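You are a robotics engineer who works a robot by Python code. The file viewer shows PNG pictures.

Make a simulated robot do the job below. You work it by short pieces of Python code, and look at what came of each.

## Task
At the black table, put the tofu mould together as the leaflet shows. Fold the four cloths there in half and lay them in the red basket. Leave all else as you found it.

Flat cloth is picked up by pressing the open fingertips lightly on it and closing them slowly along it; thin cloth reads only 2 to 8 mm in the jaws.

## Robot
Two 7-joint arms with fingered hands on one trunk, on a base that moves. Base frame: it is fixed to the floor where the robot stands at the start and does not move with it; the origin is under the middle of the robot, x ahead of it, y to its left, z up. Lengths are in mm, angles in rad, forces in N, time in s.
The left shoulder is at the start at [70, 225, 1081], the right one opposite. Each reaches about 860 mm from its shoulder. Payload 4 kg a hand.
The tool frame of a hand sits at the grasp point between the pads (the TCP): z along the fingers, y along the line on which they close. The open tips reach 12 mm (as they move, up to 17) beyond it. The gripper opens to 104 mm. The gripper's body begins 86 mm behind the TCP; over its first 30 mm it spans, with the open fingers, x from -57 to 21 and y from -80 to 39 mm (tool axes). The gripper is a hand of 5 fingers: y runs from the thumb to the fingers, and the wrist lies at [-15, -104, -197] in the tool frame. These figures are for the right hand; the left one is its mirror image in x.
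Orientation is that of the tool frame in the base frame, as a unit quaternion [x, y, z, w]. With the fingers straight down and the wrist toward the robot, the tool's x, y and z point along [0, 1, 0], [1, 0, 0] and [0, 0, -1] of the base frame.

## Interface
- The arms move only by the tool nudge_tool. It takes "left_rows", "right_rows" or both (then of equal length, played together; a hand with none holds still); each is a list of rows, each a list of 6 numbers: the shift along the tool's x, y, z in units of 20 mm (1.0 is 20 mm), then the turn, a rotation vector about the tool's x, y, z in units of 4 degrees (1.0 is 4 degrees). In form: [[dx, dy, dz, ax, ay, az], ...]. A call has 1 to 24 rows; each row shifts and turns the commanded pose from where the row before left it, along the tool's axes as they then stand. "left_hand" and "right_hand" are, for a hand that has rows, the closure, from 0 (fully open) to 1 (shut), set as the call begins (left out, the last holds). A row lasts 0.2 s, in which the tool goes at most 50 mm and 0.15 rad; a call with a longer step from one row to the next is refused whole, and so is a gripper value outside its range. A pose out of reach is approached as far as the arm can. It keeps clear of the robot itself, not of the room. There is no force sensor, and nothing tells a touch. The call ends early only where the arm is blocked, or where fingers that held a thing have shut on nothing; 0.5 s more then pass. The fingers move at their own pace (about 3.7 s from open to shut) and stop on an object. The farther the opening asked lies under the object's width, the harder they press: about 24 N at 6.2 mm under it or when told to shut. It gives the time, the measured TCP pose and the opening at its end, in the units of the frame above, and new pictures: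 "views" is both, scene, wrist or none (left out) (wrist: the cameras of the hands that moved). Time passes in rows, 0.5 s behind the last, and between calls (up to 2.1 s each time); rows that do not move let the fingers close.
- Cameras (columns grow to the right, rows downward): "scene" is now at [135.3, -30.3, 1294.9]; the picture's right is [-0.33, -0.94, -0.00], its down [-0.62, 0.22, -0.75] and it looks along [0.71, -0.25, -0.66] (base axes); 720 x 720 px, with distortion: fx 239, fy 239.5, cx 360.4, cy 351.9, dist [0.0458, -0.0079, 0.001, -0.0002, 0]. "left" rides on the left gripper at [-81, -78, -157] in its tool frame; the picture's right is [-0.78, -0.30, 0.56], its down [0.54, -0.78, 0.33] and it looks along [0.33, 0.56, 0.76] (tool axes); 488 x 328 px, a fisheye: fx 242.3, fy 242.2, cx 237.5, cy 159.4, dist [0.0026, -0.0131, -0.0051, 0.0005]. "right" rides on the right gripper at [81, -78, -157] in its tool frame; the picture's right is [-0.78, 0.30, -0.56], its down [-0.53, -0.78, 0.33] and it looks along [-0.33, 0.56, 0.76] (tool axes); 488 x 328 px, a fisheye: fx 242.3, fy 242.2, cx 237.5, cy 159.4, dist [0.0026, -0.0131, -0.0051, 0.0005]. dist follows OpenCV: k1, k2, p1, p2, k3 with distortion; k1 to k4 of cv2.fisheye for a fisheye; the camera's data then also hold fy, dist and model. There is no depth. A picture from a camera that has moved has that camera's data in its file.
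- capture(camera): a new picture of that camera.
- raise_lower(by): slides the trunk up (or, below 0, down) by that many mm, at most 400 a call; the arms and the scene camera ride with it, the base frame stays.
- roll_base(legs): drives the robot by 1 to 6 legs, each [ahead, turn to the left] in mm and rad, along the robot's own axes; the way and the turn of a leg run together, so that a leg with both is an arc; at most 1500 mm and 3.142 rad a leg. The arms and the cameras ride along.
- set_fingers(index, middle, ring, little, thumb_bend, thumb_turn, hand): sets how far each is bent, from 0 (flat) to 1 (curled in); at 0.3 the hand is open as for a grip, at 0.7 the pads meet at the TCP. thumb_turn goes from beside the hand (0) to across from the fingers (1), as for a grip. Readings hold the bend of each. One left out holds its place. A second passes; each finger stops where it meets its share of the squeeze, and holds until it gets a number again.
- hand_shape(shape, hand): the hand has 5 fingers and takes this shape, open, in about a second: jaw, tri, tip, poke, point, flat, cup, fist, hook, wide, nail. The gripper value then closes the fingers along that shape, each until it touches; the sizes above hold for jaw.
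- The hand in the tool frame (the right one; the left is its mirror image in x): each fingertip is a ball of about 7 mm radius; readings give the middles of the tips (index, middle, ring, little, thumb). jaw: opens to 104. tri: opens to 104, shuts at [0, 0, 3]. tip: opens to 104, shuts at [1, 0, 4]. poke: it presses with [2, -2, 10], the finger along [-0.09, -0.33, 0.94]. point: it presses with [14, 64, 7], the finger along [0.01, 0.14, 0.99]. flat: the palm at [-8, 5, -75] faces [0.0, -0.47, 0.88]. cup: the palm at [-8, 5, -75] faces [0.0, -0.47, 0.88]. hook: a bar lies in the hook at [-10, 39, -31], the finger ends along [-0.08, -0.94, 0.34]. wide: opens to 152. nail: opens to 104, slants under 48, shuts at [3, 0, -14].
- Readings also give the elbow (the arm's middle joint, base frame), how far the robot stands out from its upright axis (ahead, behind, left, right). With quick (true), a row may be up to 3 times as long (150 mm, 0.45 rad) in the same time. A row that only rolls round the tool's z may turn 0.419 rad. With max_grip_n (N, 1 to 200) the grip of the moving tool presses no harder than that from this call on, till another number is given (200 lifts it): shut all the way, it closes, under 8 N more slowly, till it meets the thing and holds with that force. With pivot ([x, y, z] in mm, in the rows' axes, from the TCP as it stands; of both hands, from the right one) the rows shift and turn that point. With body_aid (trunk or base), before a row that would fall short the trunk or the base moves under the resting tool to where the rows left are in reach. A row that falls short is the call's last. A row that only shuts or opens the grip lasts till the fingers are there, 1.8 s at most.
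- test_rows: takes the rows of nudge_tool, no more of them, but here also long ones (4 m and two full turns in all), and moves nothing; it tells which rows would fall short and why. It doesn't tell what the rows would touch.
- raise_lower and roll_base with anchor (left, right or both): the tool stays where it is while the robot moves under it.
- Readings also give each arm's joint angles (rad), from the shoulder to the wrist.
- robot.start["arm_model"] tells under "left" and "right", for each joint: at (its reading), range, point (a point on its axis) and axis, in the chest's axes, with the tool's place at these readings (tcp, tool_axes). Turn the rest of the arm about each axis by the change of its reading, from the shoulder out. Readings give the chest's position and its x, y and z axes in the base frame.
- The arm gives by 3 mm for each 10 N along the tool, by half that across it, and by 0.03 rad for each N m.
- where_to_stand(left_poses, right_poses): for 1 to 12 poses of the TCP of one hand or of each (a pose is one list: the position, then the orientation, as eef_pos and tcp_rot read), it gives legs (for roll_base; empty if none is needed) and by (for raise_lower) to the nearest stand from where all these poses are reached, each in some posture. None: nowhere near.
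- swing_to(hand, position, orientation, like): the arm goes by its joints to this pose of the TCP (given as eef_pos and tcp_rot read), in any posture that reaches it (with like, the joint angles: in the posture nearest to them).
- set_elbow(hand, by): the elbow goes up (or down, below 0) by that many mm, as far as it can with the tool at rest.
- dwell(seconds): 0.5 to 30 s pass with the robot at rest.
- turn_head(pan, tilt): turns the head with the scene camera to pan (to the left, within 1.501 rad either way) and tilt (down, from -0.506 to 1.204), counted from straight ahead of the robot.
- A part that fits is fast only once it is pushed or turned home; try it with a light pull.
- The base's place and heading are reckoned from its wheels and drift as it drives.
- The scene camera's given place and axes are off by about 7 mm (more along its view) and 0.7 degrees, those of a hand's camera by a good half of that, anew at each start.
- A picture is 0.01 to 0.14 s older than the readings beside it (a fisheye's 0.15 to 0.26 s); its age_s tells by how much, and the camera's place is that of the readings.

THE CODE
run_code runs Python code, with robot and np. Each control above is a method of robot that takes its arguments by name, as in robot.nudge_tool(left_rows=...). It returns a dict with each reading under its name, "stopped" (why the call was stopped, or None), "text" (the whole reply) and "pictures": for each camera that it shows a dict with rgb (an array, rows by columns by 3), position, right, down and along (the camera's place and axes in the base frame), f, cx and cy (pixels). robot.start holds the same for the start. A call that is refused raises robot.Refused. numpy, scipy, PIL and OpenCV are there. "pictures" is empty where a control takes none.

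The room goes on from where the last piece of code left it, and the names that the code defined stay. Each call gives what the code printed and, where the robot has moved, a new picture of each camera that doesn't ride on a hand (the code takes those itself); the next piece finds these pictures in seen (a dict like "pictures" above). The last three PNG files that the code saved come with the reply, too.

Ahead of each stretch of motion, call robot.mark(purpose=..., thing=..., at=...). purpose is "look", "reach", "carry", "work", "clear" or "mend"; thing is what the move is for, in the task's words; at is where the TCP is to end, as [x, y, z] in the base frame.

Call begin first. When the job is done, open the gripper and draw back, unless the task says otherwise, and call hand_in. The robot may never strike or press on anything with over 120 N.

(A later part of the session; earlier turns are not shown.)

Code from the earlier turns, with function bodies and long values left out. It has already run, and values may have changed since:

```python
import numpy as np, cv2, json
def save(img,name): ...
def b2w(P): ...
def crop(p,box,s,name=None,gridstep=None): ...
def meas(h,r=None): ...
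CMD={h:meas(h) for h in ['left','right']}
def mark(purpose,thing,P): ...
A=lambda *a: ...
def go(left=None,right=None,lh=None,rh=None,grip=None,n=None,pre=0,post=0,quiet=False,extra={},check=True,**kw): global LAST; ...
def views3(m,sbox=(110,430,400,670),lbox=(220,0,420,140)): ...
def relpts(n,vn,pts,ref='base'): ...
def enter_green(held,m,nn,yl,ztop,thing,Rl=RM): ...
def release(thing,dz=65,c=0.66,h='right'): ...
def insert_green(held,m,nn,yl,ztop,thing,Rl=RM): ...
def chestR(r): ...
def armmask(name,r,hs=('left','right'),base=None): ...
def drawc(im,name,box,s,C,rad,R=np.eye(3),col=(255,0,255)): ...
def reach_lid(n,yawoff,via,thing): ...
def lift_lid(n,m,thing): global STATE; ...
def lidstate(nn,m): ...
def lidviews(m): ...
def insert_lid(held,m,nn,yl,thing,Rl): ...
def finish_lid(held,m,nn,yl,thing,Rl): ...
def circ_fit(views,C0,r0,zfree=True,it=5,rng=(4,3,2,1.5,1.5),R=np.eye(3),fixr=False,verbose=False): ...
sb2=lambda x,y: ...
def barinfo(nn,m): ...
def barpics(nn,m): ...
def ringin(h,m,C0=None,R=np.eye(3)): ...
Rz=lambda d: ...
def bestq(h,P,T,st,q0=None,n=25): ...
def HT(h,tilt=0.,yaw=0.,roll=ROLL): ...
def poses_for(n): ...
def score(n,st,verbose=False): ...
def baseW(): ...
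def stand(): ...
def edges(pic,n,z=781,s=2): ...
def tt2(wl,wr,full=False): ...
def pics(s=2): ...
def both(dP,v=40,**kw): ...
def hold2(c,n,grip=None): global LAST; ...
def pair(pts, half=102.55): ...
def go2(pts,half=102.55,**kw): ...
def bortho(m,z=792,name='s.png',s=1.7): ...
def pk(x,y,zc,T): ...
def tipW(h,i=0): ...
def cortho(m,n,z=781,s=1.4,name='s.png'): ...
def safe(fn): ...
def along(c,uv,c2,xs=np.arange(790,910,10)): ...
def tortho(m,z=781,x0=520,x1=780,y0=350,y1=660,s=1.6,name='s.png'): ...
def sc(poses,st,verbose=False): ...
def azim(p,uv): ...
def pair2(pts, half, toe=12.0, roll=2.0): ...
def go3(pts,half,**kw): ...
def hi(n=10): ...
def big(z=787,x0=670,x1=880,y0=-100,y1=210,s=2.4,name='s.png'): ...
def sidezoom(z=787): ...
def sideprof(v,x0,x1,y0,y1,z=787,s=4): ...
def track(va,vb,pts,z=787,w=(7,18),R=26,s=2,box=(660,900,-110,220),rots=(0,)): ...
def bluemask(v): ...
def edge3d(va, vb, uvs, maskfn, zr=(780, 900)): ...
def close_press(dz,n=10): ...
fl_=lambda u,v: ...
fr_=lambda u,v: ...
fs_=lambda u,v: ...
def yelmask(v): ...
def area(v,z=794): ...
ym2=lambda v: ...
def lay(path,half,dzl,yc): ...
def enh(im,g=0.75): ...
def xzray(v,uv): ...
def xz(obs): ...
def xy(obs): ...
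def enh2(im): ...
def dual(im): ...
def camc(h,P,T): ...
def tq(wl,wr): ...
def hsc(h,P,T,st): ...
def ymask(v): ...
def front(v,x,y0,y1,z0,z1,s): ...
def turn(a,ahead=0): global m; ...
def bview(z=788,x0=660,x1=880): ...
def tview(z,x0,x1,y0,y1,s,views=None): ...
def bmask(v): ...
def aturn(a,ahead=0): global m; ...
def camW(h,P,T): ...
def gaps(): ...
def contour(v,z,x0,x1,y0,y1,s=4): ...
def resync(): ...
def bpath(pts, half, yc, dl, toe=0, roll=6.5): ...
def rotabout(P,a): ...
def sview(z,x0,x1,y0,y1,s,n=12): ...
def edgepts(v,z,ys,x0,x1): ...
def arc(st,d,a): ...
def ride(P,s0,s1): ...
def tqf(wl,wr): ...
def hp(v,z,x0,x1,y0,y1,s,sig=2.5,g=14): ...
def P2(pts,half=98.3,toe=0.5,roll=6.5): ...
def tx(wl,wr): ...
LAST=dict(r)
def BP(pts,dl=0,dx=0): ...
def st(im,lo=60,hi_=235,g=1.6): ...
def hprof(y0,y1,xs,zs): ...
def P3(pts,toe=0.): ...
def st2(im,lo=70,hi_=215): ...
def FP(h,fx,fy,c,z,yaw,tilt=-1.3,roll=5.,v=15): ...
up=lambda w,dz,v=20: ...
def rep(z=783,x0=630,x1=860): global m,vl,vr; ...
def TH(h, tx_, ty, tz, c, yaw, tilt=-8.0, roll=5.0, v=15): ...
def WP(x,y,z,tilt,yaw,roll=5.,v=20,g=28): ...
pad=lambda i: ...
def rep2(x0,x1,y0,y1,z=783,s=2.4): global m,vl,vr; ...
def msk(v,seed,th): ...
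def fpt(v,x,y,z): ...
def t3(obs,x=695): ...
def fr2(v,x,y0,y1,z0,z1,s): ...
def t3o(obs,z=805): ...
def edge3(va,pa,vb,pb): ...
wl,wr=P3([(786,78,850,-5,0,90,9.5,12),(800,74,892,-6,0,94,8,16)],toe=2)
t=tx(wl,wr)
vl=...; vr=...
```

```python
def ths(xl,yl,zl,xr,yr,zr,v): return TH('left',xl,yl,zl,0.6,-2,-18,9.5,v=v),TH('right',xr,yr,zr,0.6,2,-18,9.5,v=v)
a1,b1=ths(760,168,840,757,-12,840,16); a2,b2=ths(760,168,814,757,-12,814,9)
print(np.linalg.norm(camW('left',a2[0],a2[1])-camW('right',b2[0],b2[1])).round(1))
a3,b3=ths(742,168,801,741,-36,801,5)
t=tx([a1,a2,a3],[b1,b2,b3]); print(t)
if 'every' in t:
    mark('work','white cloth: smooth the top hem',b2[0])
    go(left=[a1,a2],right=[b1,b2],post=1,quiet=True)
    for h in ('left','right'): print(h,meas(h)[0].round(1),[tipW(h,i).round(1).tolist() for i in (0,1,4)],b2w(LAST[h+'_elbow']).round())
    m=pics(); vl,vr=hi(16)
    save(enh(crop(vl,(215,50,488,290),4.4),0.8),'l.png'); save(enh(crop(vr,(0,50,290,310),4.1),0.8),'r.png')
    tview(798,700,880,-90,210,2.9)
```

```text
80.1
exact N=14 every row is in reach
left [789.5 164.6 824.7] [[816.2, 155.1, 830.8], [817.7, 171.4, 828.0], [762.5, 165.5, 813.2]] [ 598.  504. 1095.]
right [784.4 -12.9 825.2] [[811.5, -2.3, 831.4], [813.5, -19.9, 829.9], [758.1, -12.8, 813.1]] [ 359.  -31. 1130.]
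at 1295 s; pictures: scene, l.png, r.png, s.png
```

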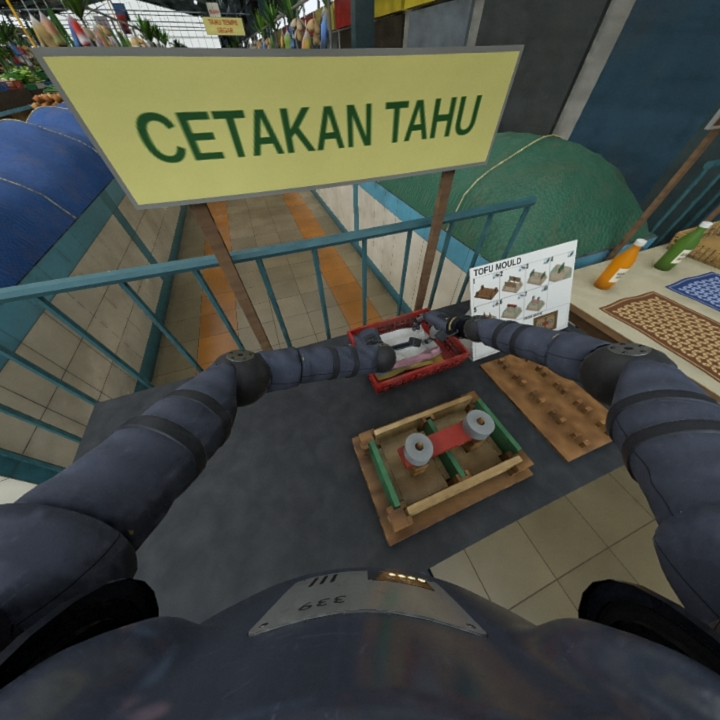

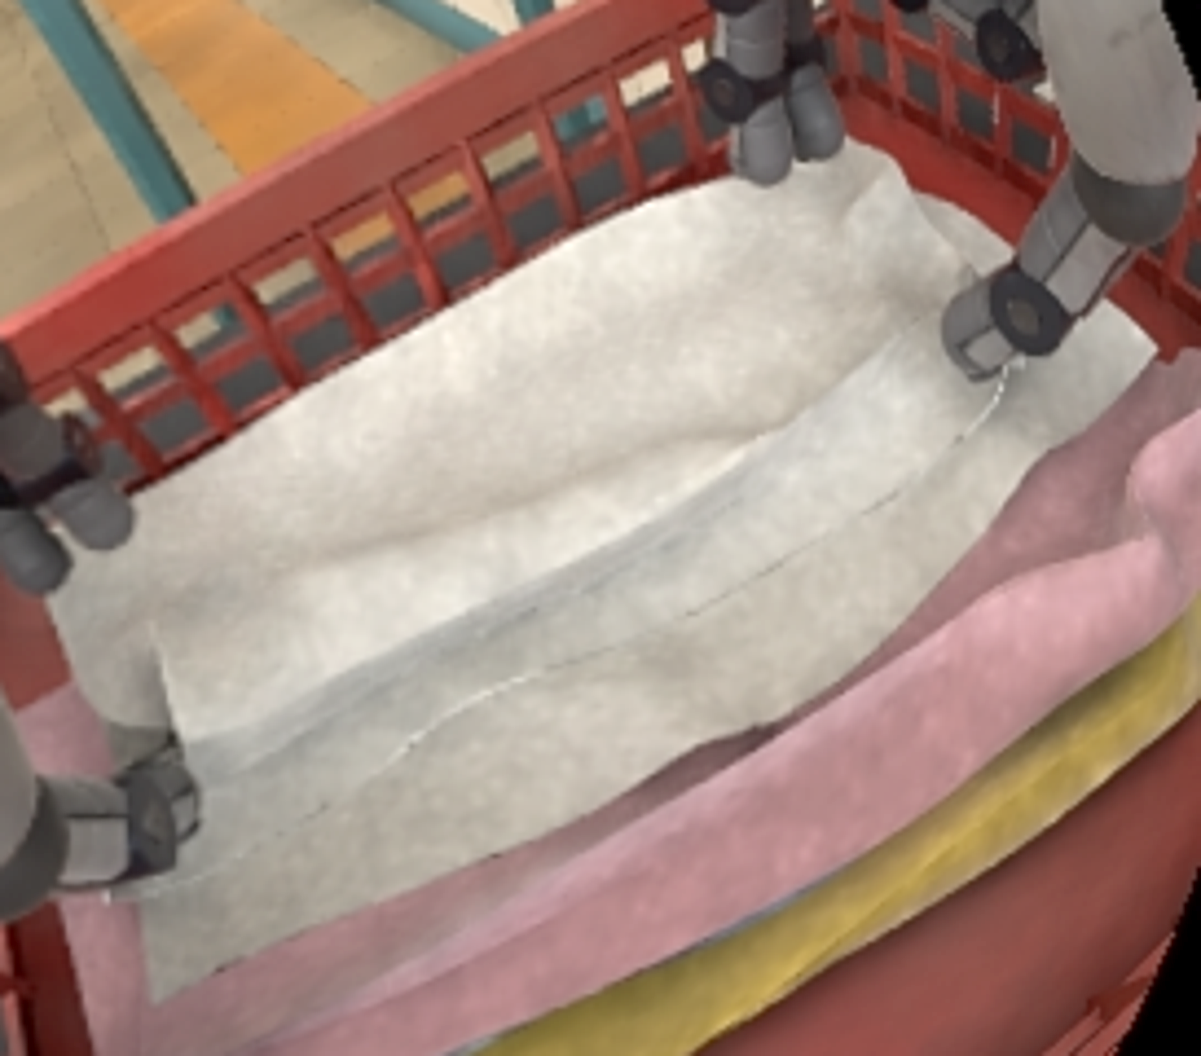

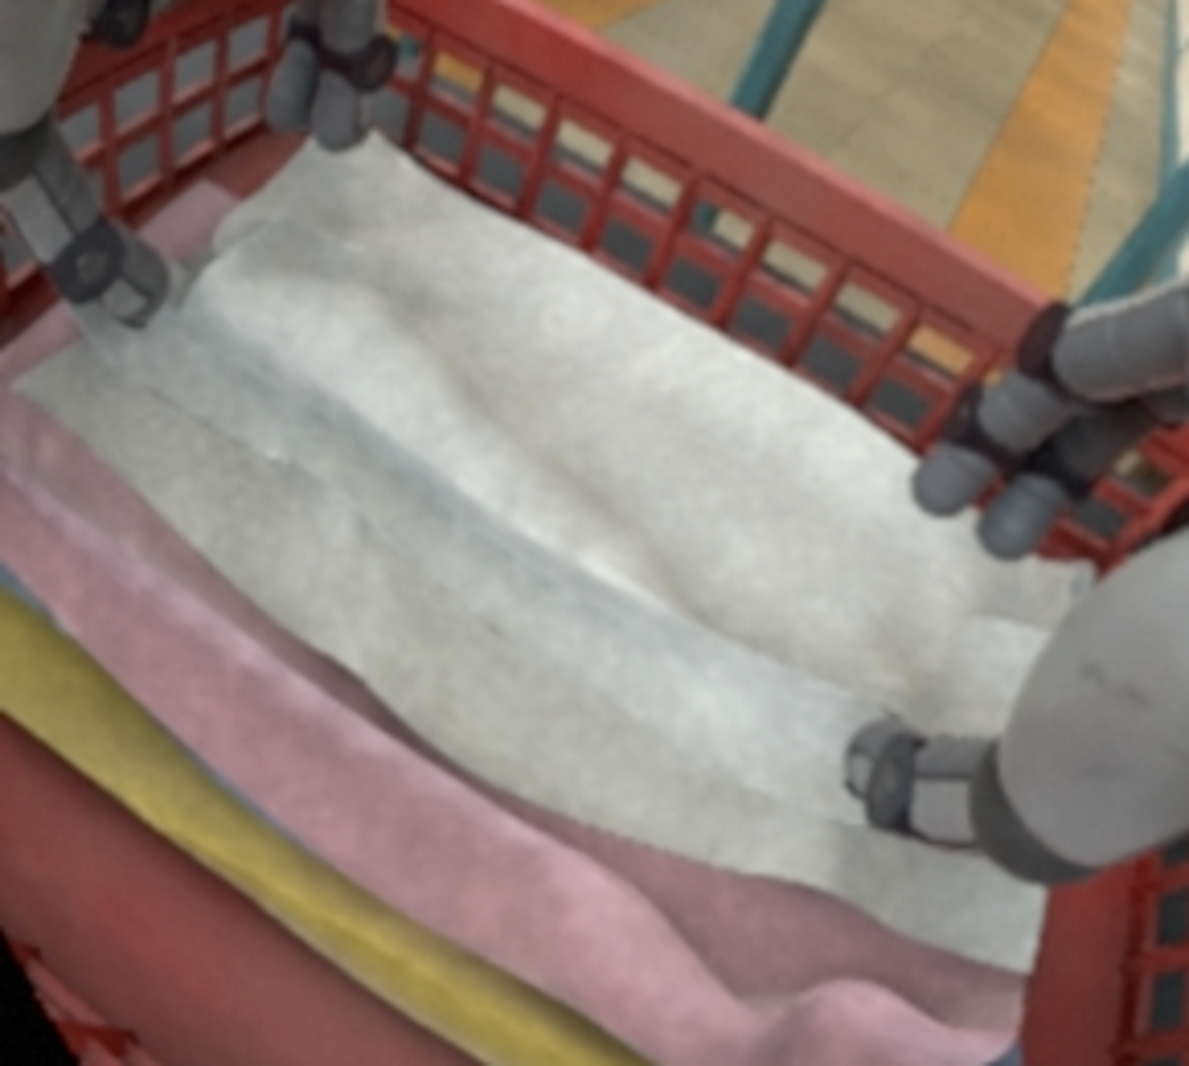

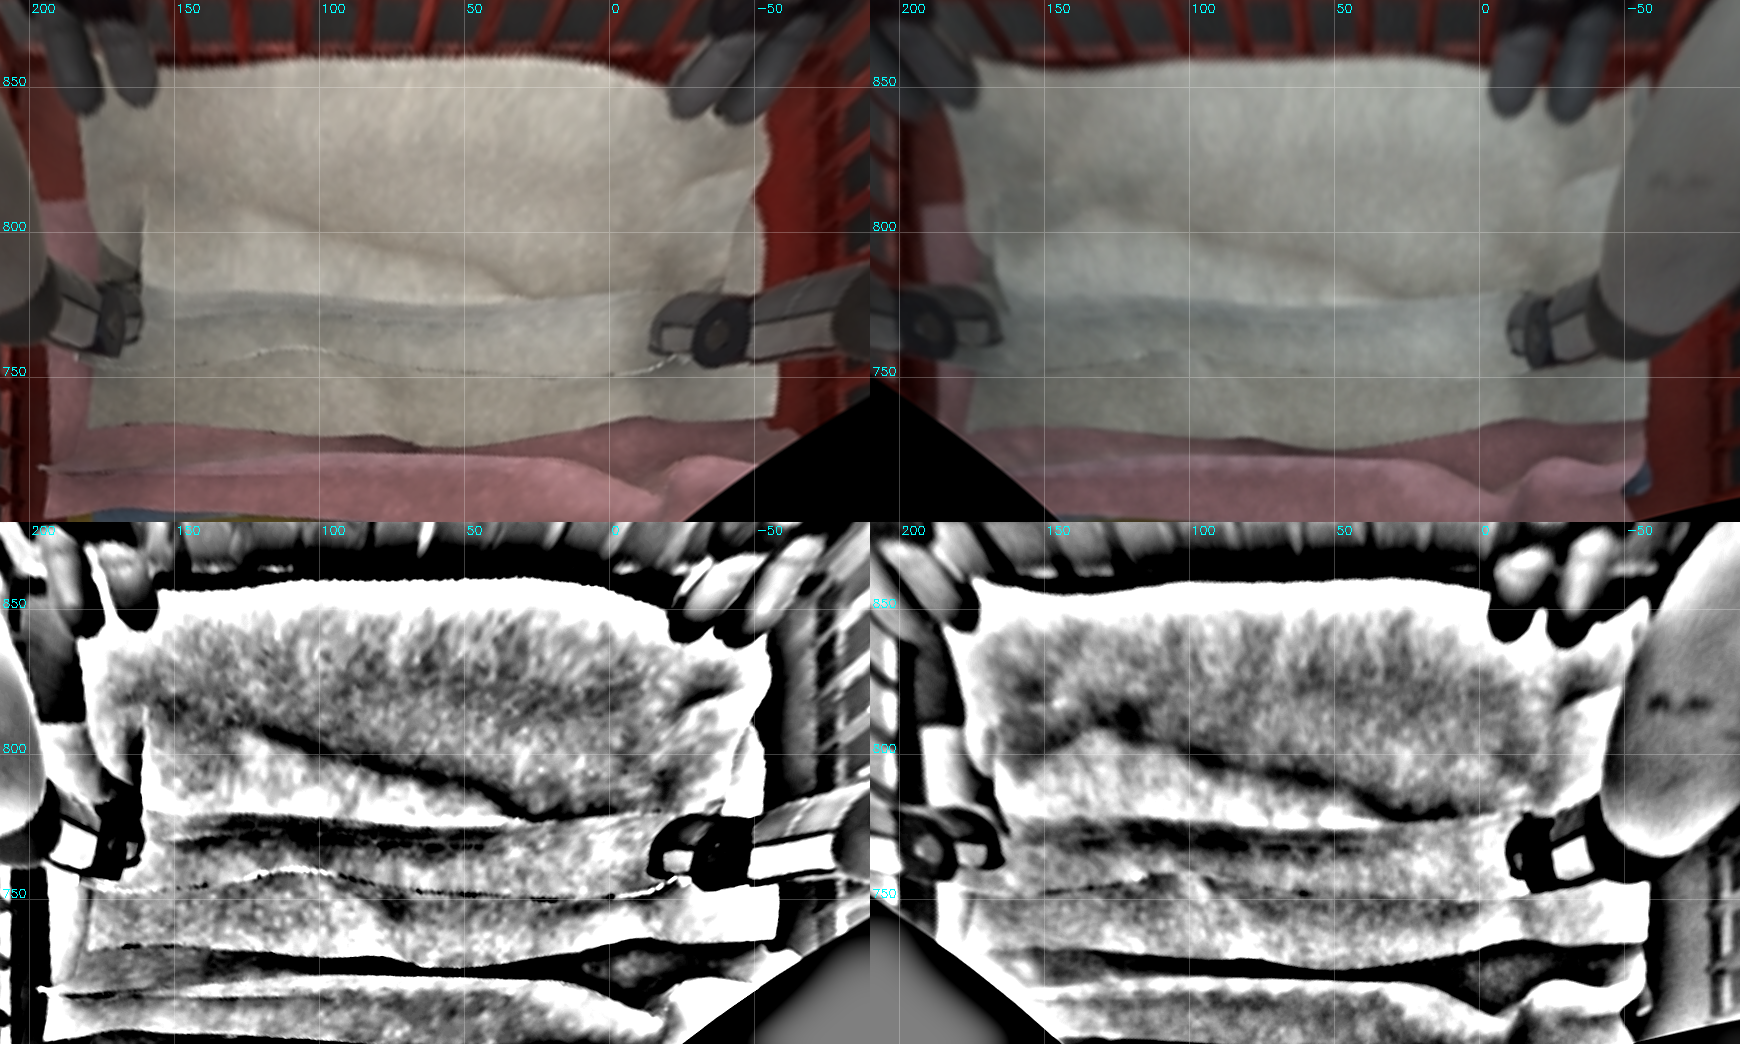

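```python
a3,b3=ths(757.5,168.5,802.5,754,-12,802.5,4); a4,b4=ths(747,169,802.2,744.5,-23,802.2,4)
mark('work','white cloth: smooth the top hem',b4[0])
go(left=[a3,a4],right=[b3,b4],post=1,quiet=True)
for h in ('left','right'): print(h,meas(h)[0].round(1),CMD[h][0].round(1),[tipW(h,i).round(1).tolist() for i in (0,1,4)])
m=pics(); vl,vr=hi(16)
save(enh(crop(vl,(215,50,488,290),4.4),0.8),'l.png'); save(enh(crop(vr,(0,50,290,310),4.1),0.8),'r.png')
tview(796,700,880,-90,210,2.9)
```

```text
left [775.9 164.9 813.1] [774.5 168.6 812.8] [[802.7, 155.4, 819.2], [804.2, 171.7, 816.4], [749.0, 165.8, 801.6]]
right [771.7 -24.4 814.1] [772.  -22.6 812.8] [[798.8, -13.8, 820.3], [800.9, -31.3, 818.8], [745.5, -24.3, 802.0]]
at 1297 s; pictures: scene, l.png, r.png, s.png
```

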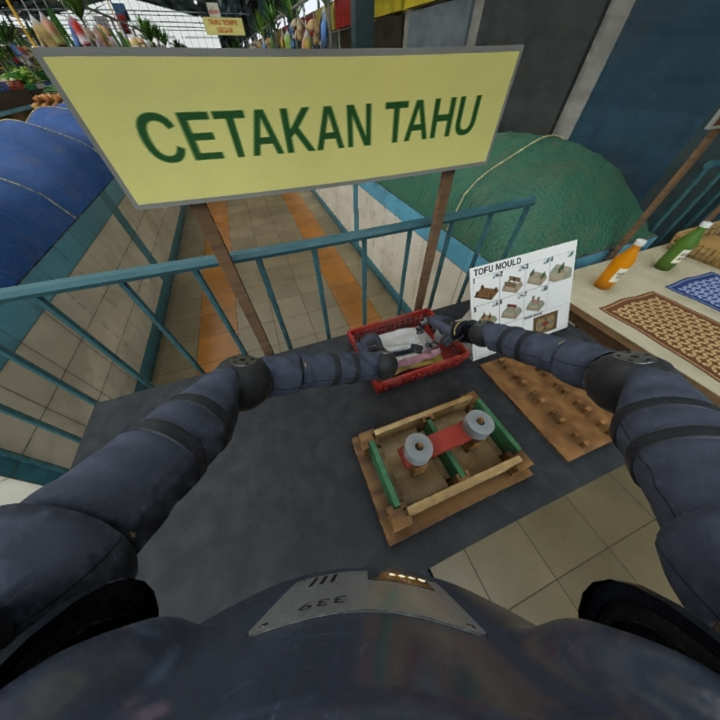

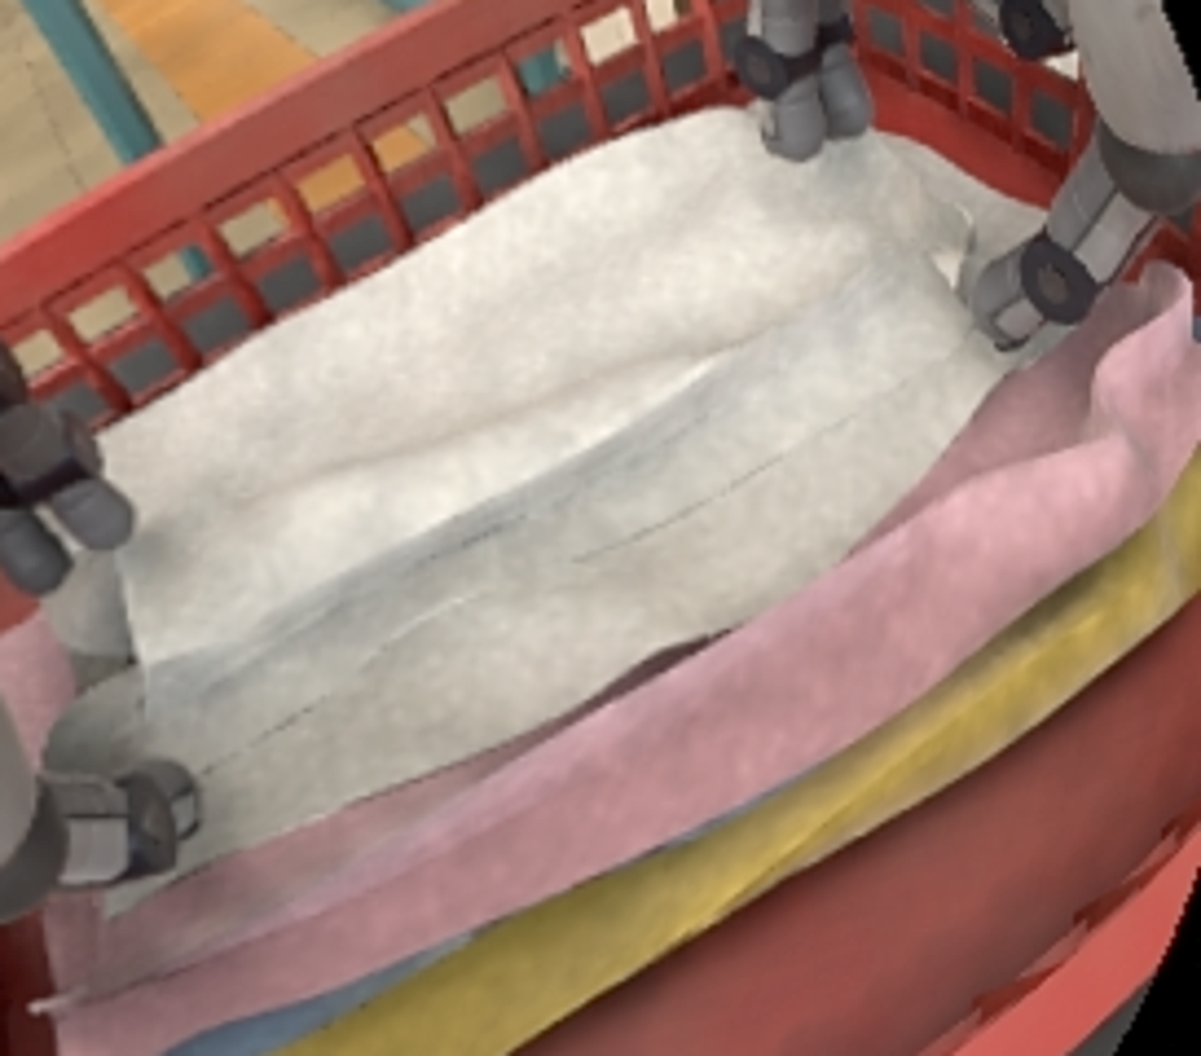

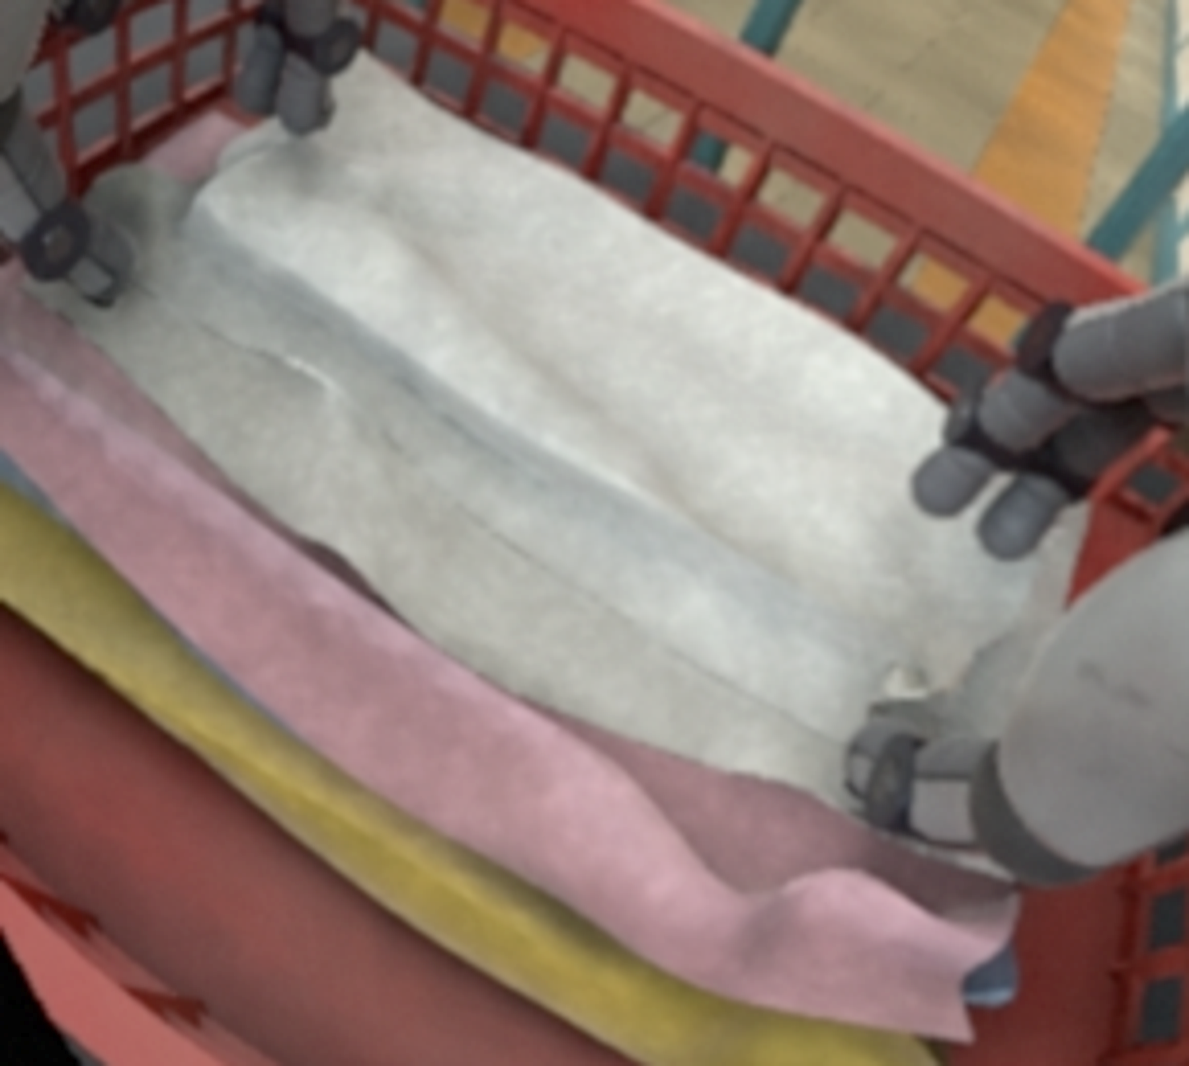

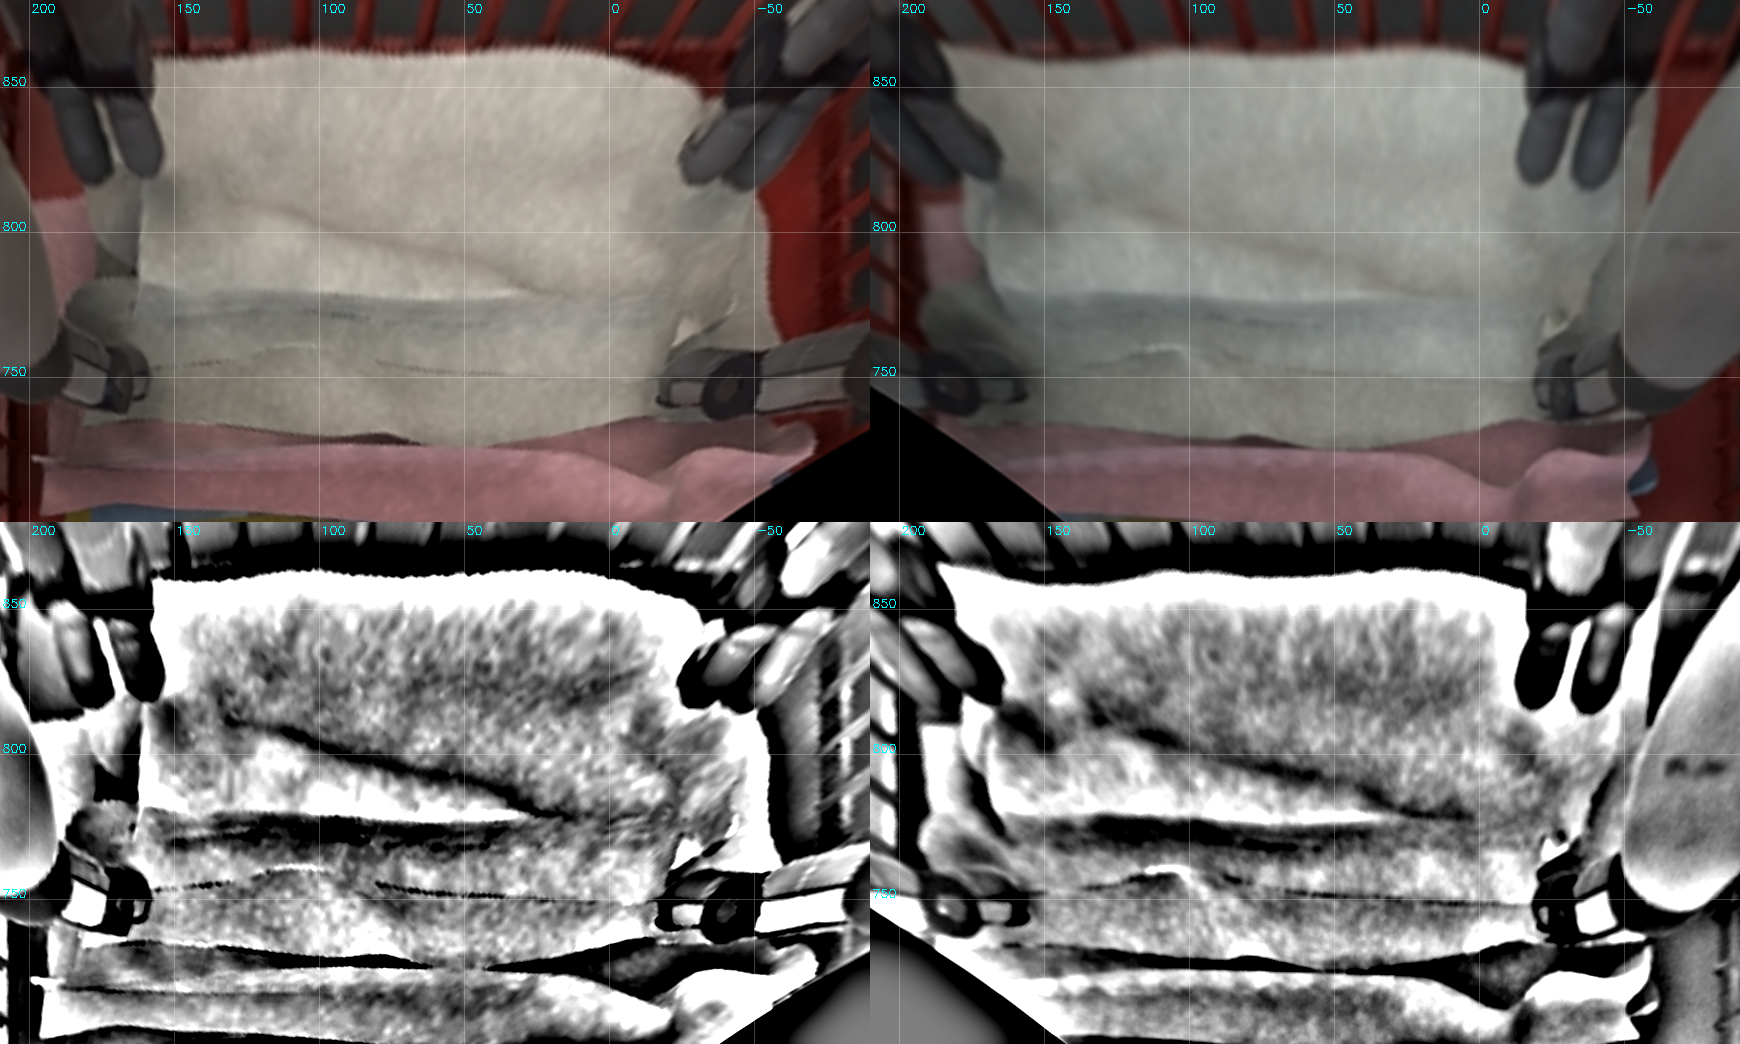

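```python
P=[ths(749,169,809,747,-21,809,6),ths(757.5,168.5,809,755,-12,811,6),ths(757.5,168.5,799.3,754,-12,799.6,4),ths(746,169,799.0,744,-23,799.3,4)]
mark('work','white cloth: smooth the top hem',P[-1][1][0])
go(left=[p[0] for p in P],right=[p[1] for p in P],post=1,quiet=True)
for h in ('left','right'): print(h,meas(h)[0].round(1),CMD[h][0].round(1),[tipW(h,i).round(1).tolist() for i in (0,1,4)])
m=pics(); vl,vr=hi(16)
save(enh(crop(vl,(215,50,488,290),4.4),0.8),'l.png'); save(enh(crop(vr,(0,50,290,310),4.1),0.8),'r.png')
tview(794,700,880,-90,210,2.9)
```

```text
left [774.8 164.6 810.9] [773.5 168.6 809.6] [[801.5, 155.0, 817.0], [803.1, 171.3, 814.3], [748.9, 165.6, 800.1]]
right [771.5 -24.1 810.6] [771.5 -22.6 809.9] [[798.6, -13.5, 816.8], [800.6, -31.1, 815.3], [745.8, -25.2, 799.2]]
at 1300 s; pictures: scene, l.png, r.png, s.png
```

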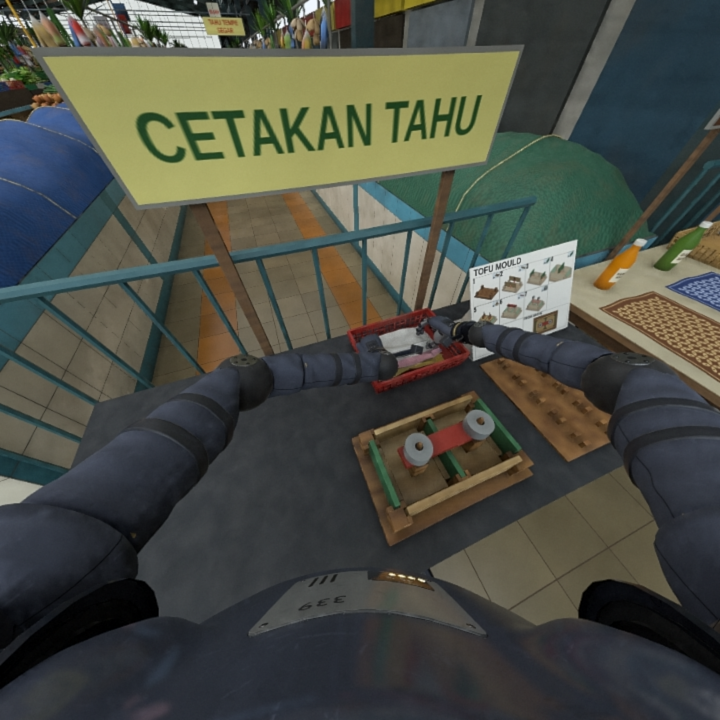

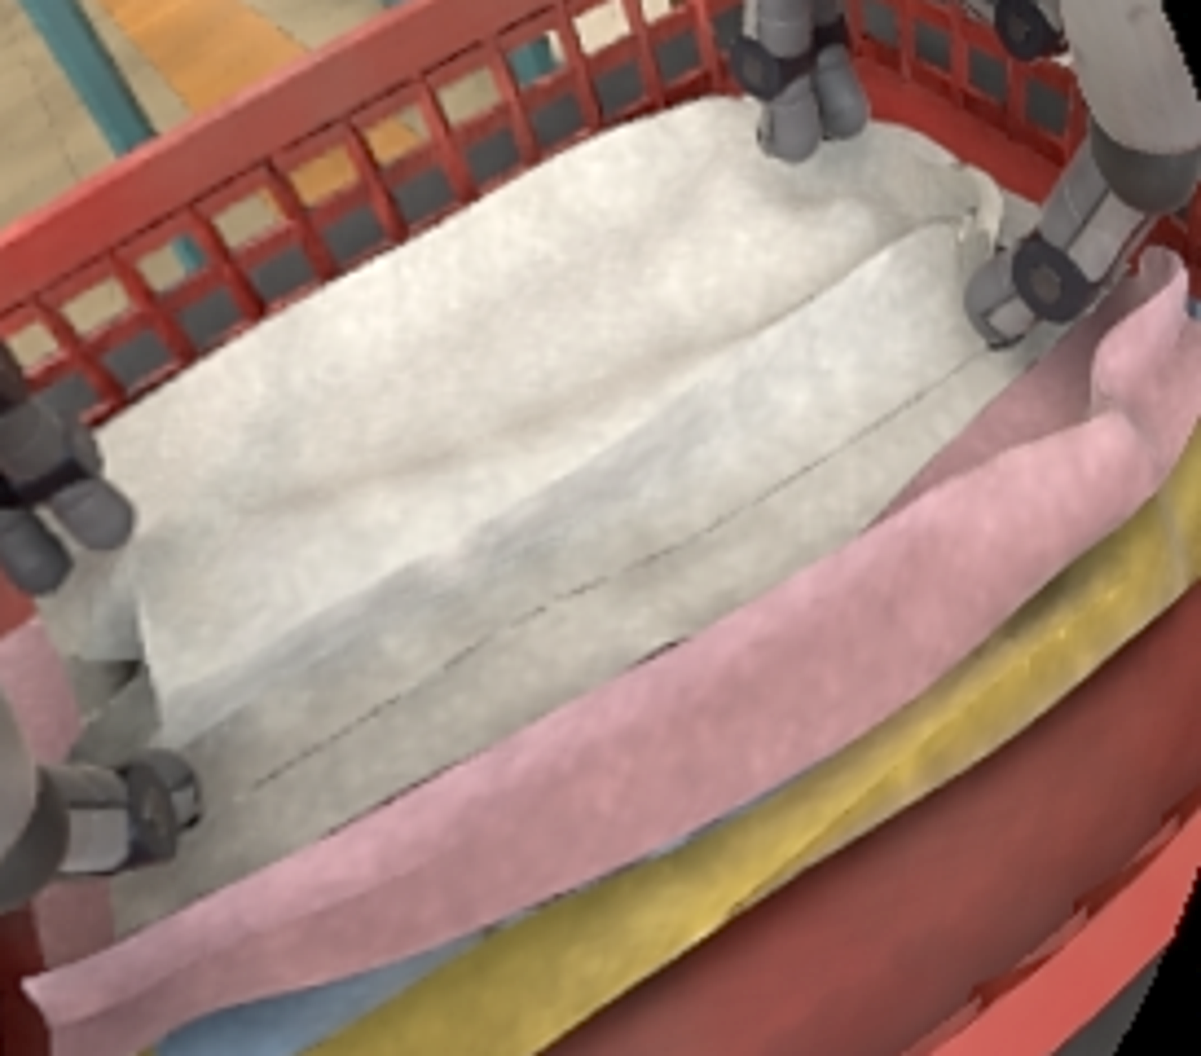

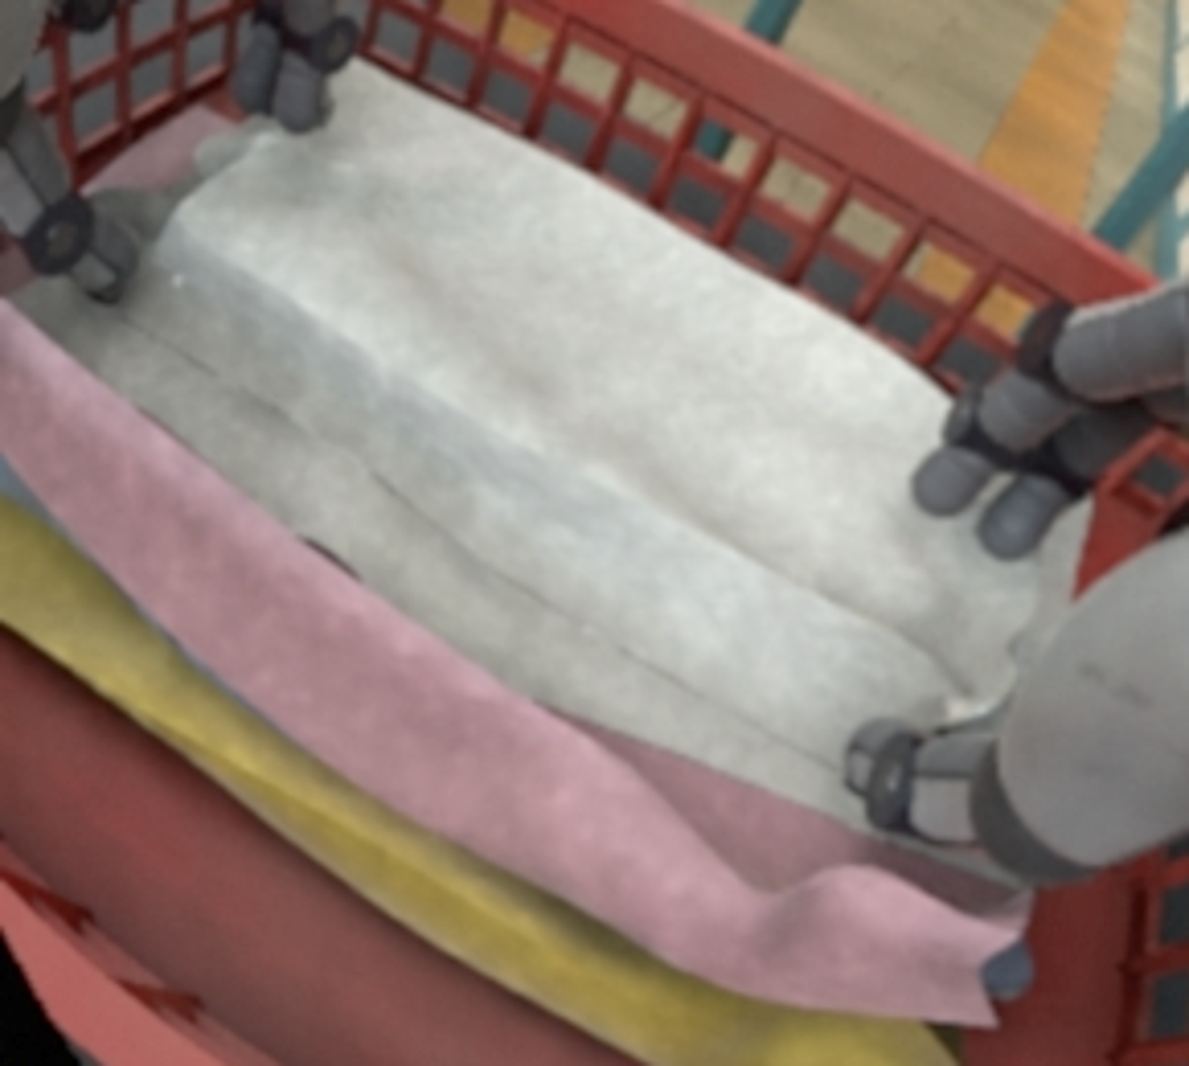

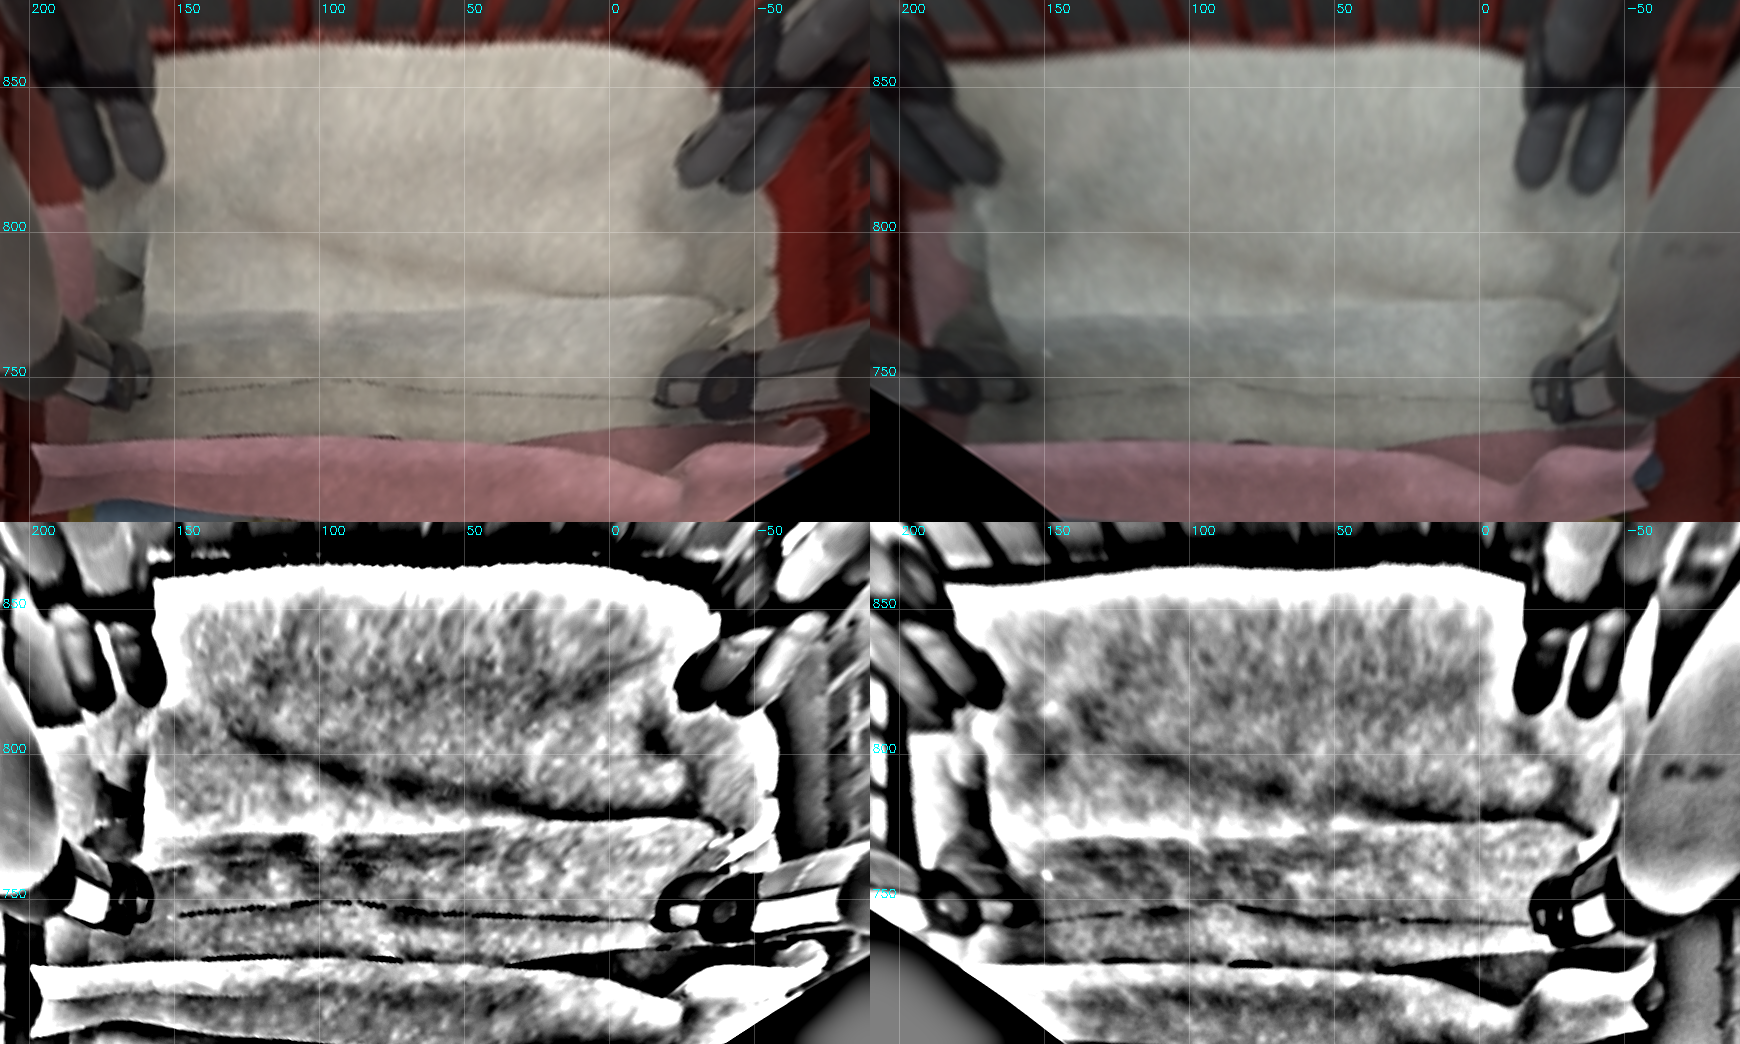

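```python
a,b=ths(746,169,815,744,-23,815,6)
wl,wr=P3([(780,74,860,-14,0,95,9,16),(790,72,900,-8,0,96,8,16)],toe=2)
wl=[a]+wl; wr=[b]+wr
t=tx(wl,wr); print(t)
if 'every' in t:
    mark('clear','white cloth',wr[-1][0])
    go(left=wl,right=wr,quiet=True)
    m=pics(); vl,vr=hi(30)
    save(enh(crop(vl,(230,90,488,328),4.6),0.8),'l.png'); save(enh(crop(vr,(0,90,290,328),4.3),0.8),'r.png')
    tview(795,660,880,-90,210,2.9)
```

```text
exact N=9 every row is in reach
at 1303 s; pictures: scene, l.png, r.png, s.png
```

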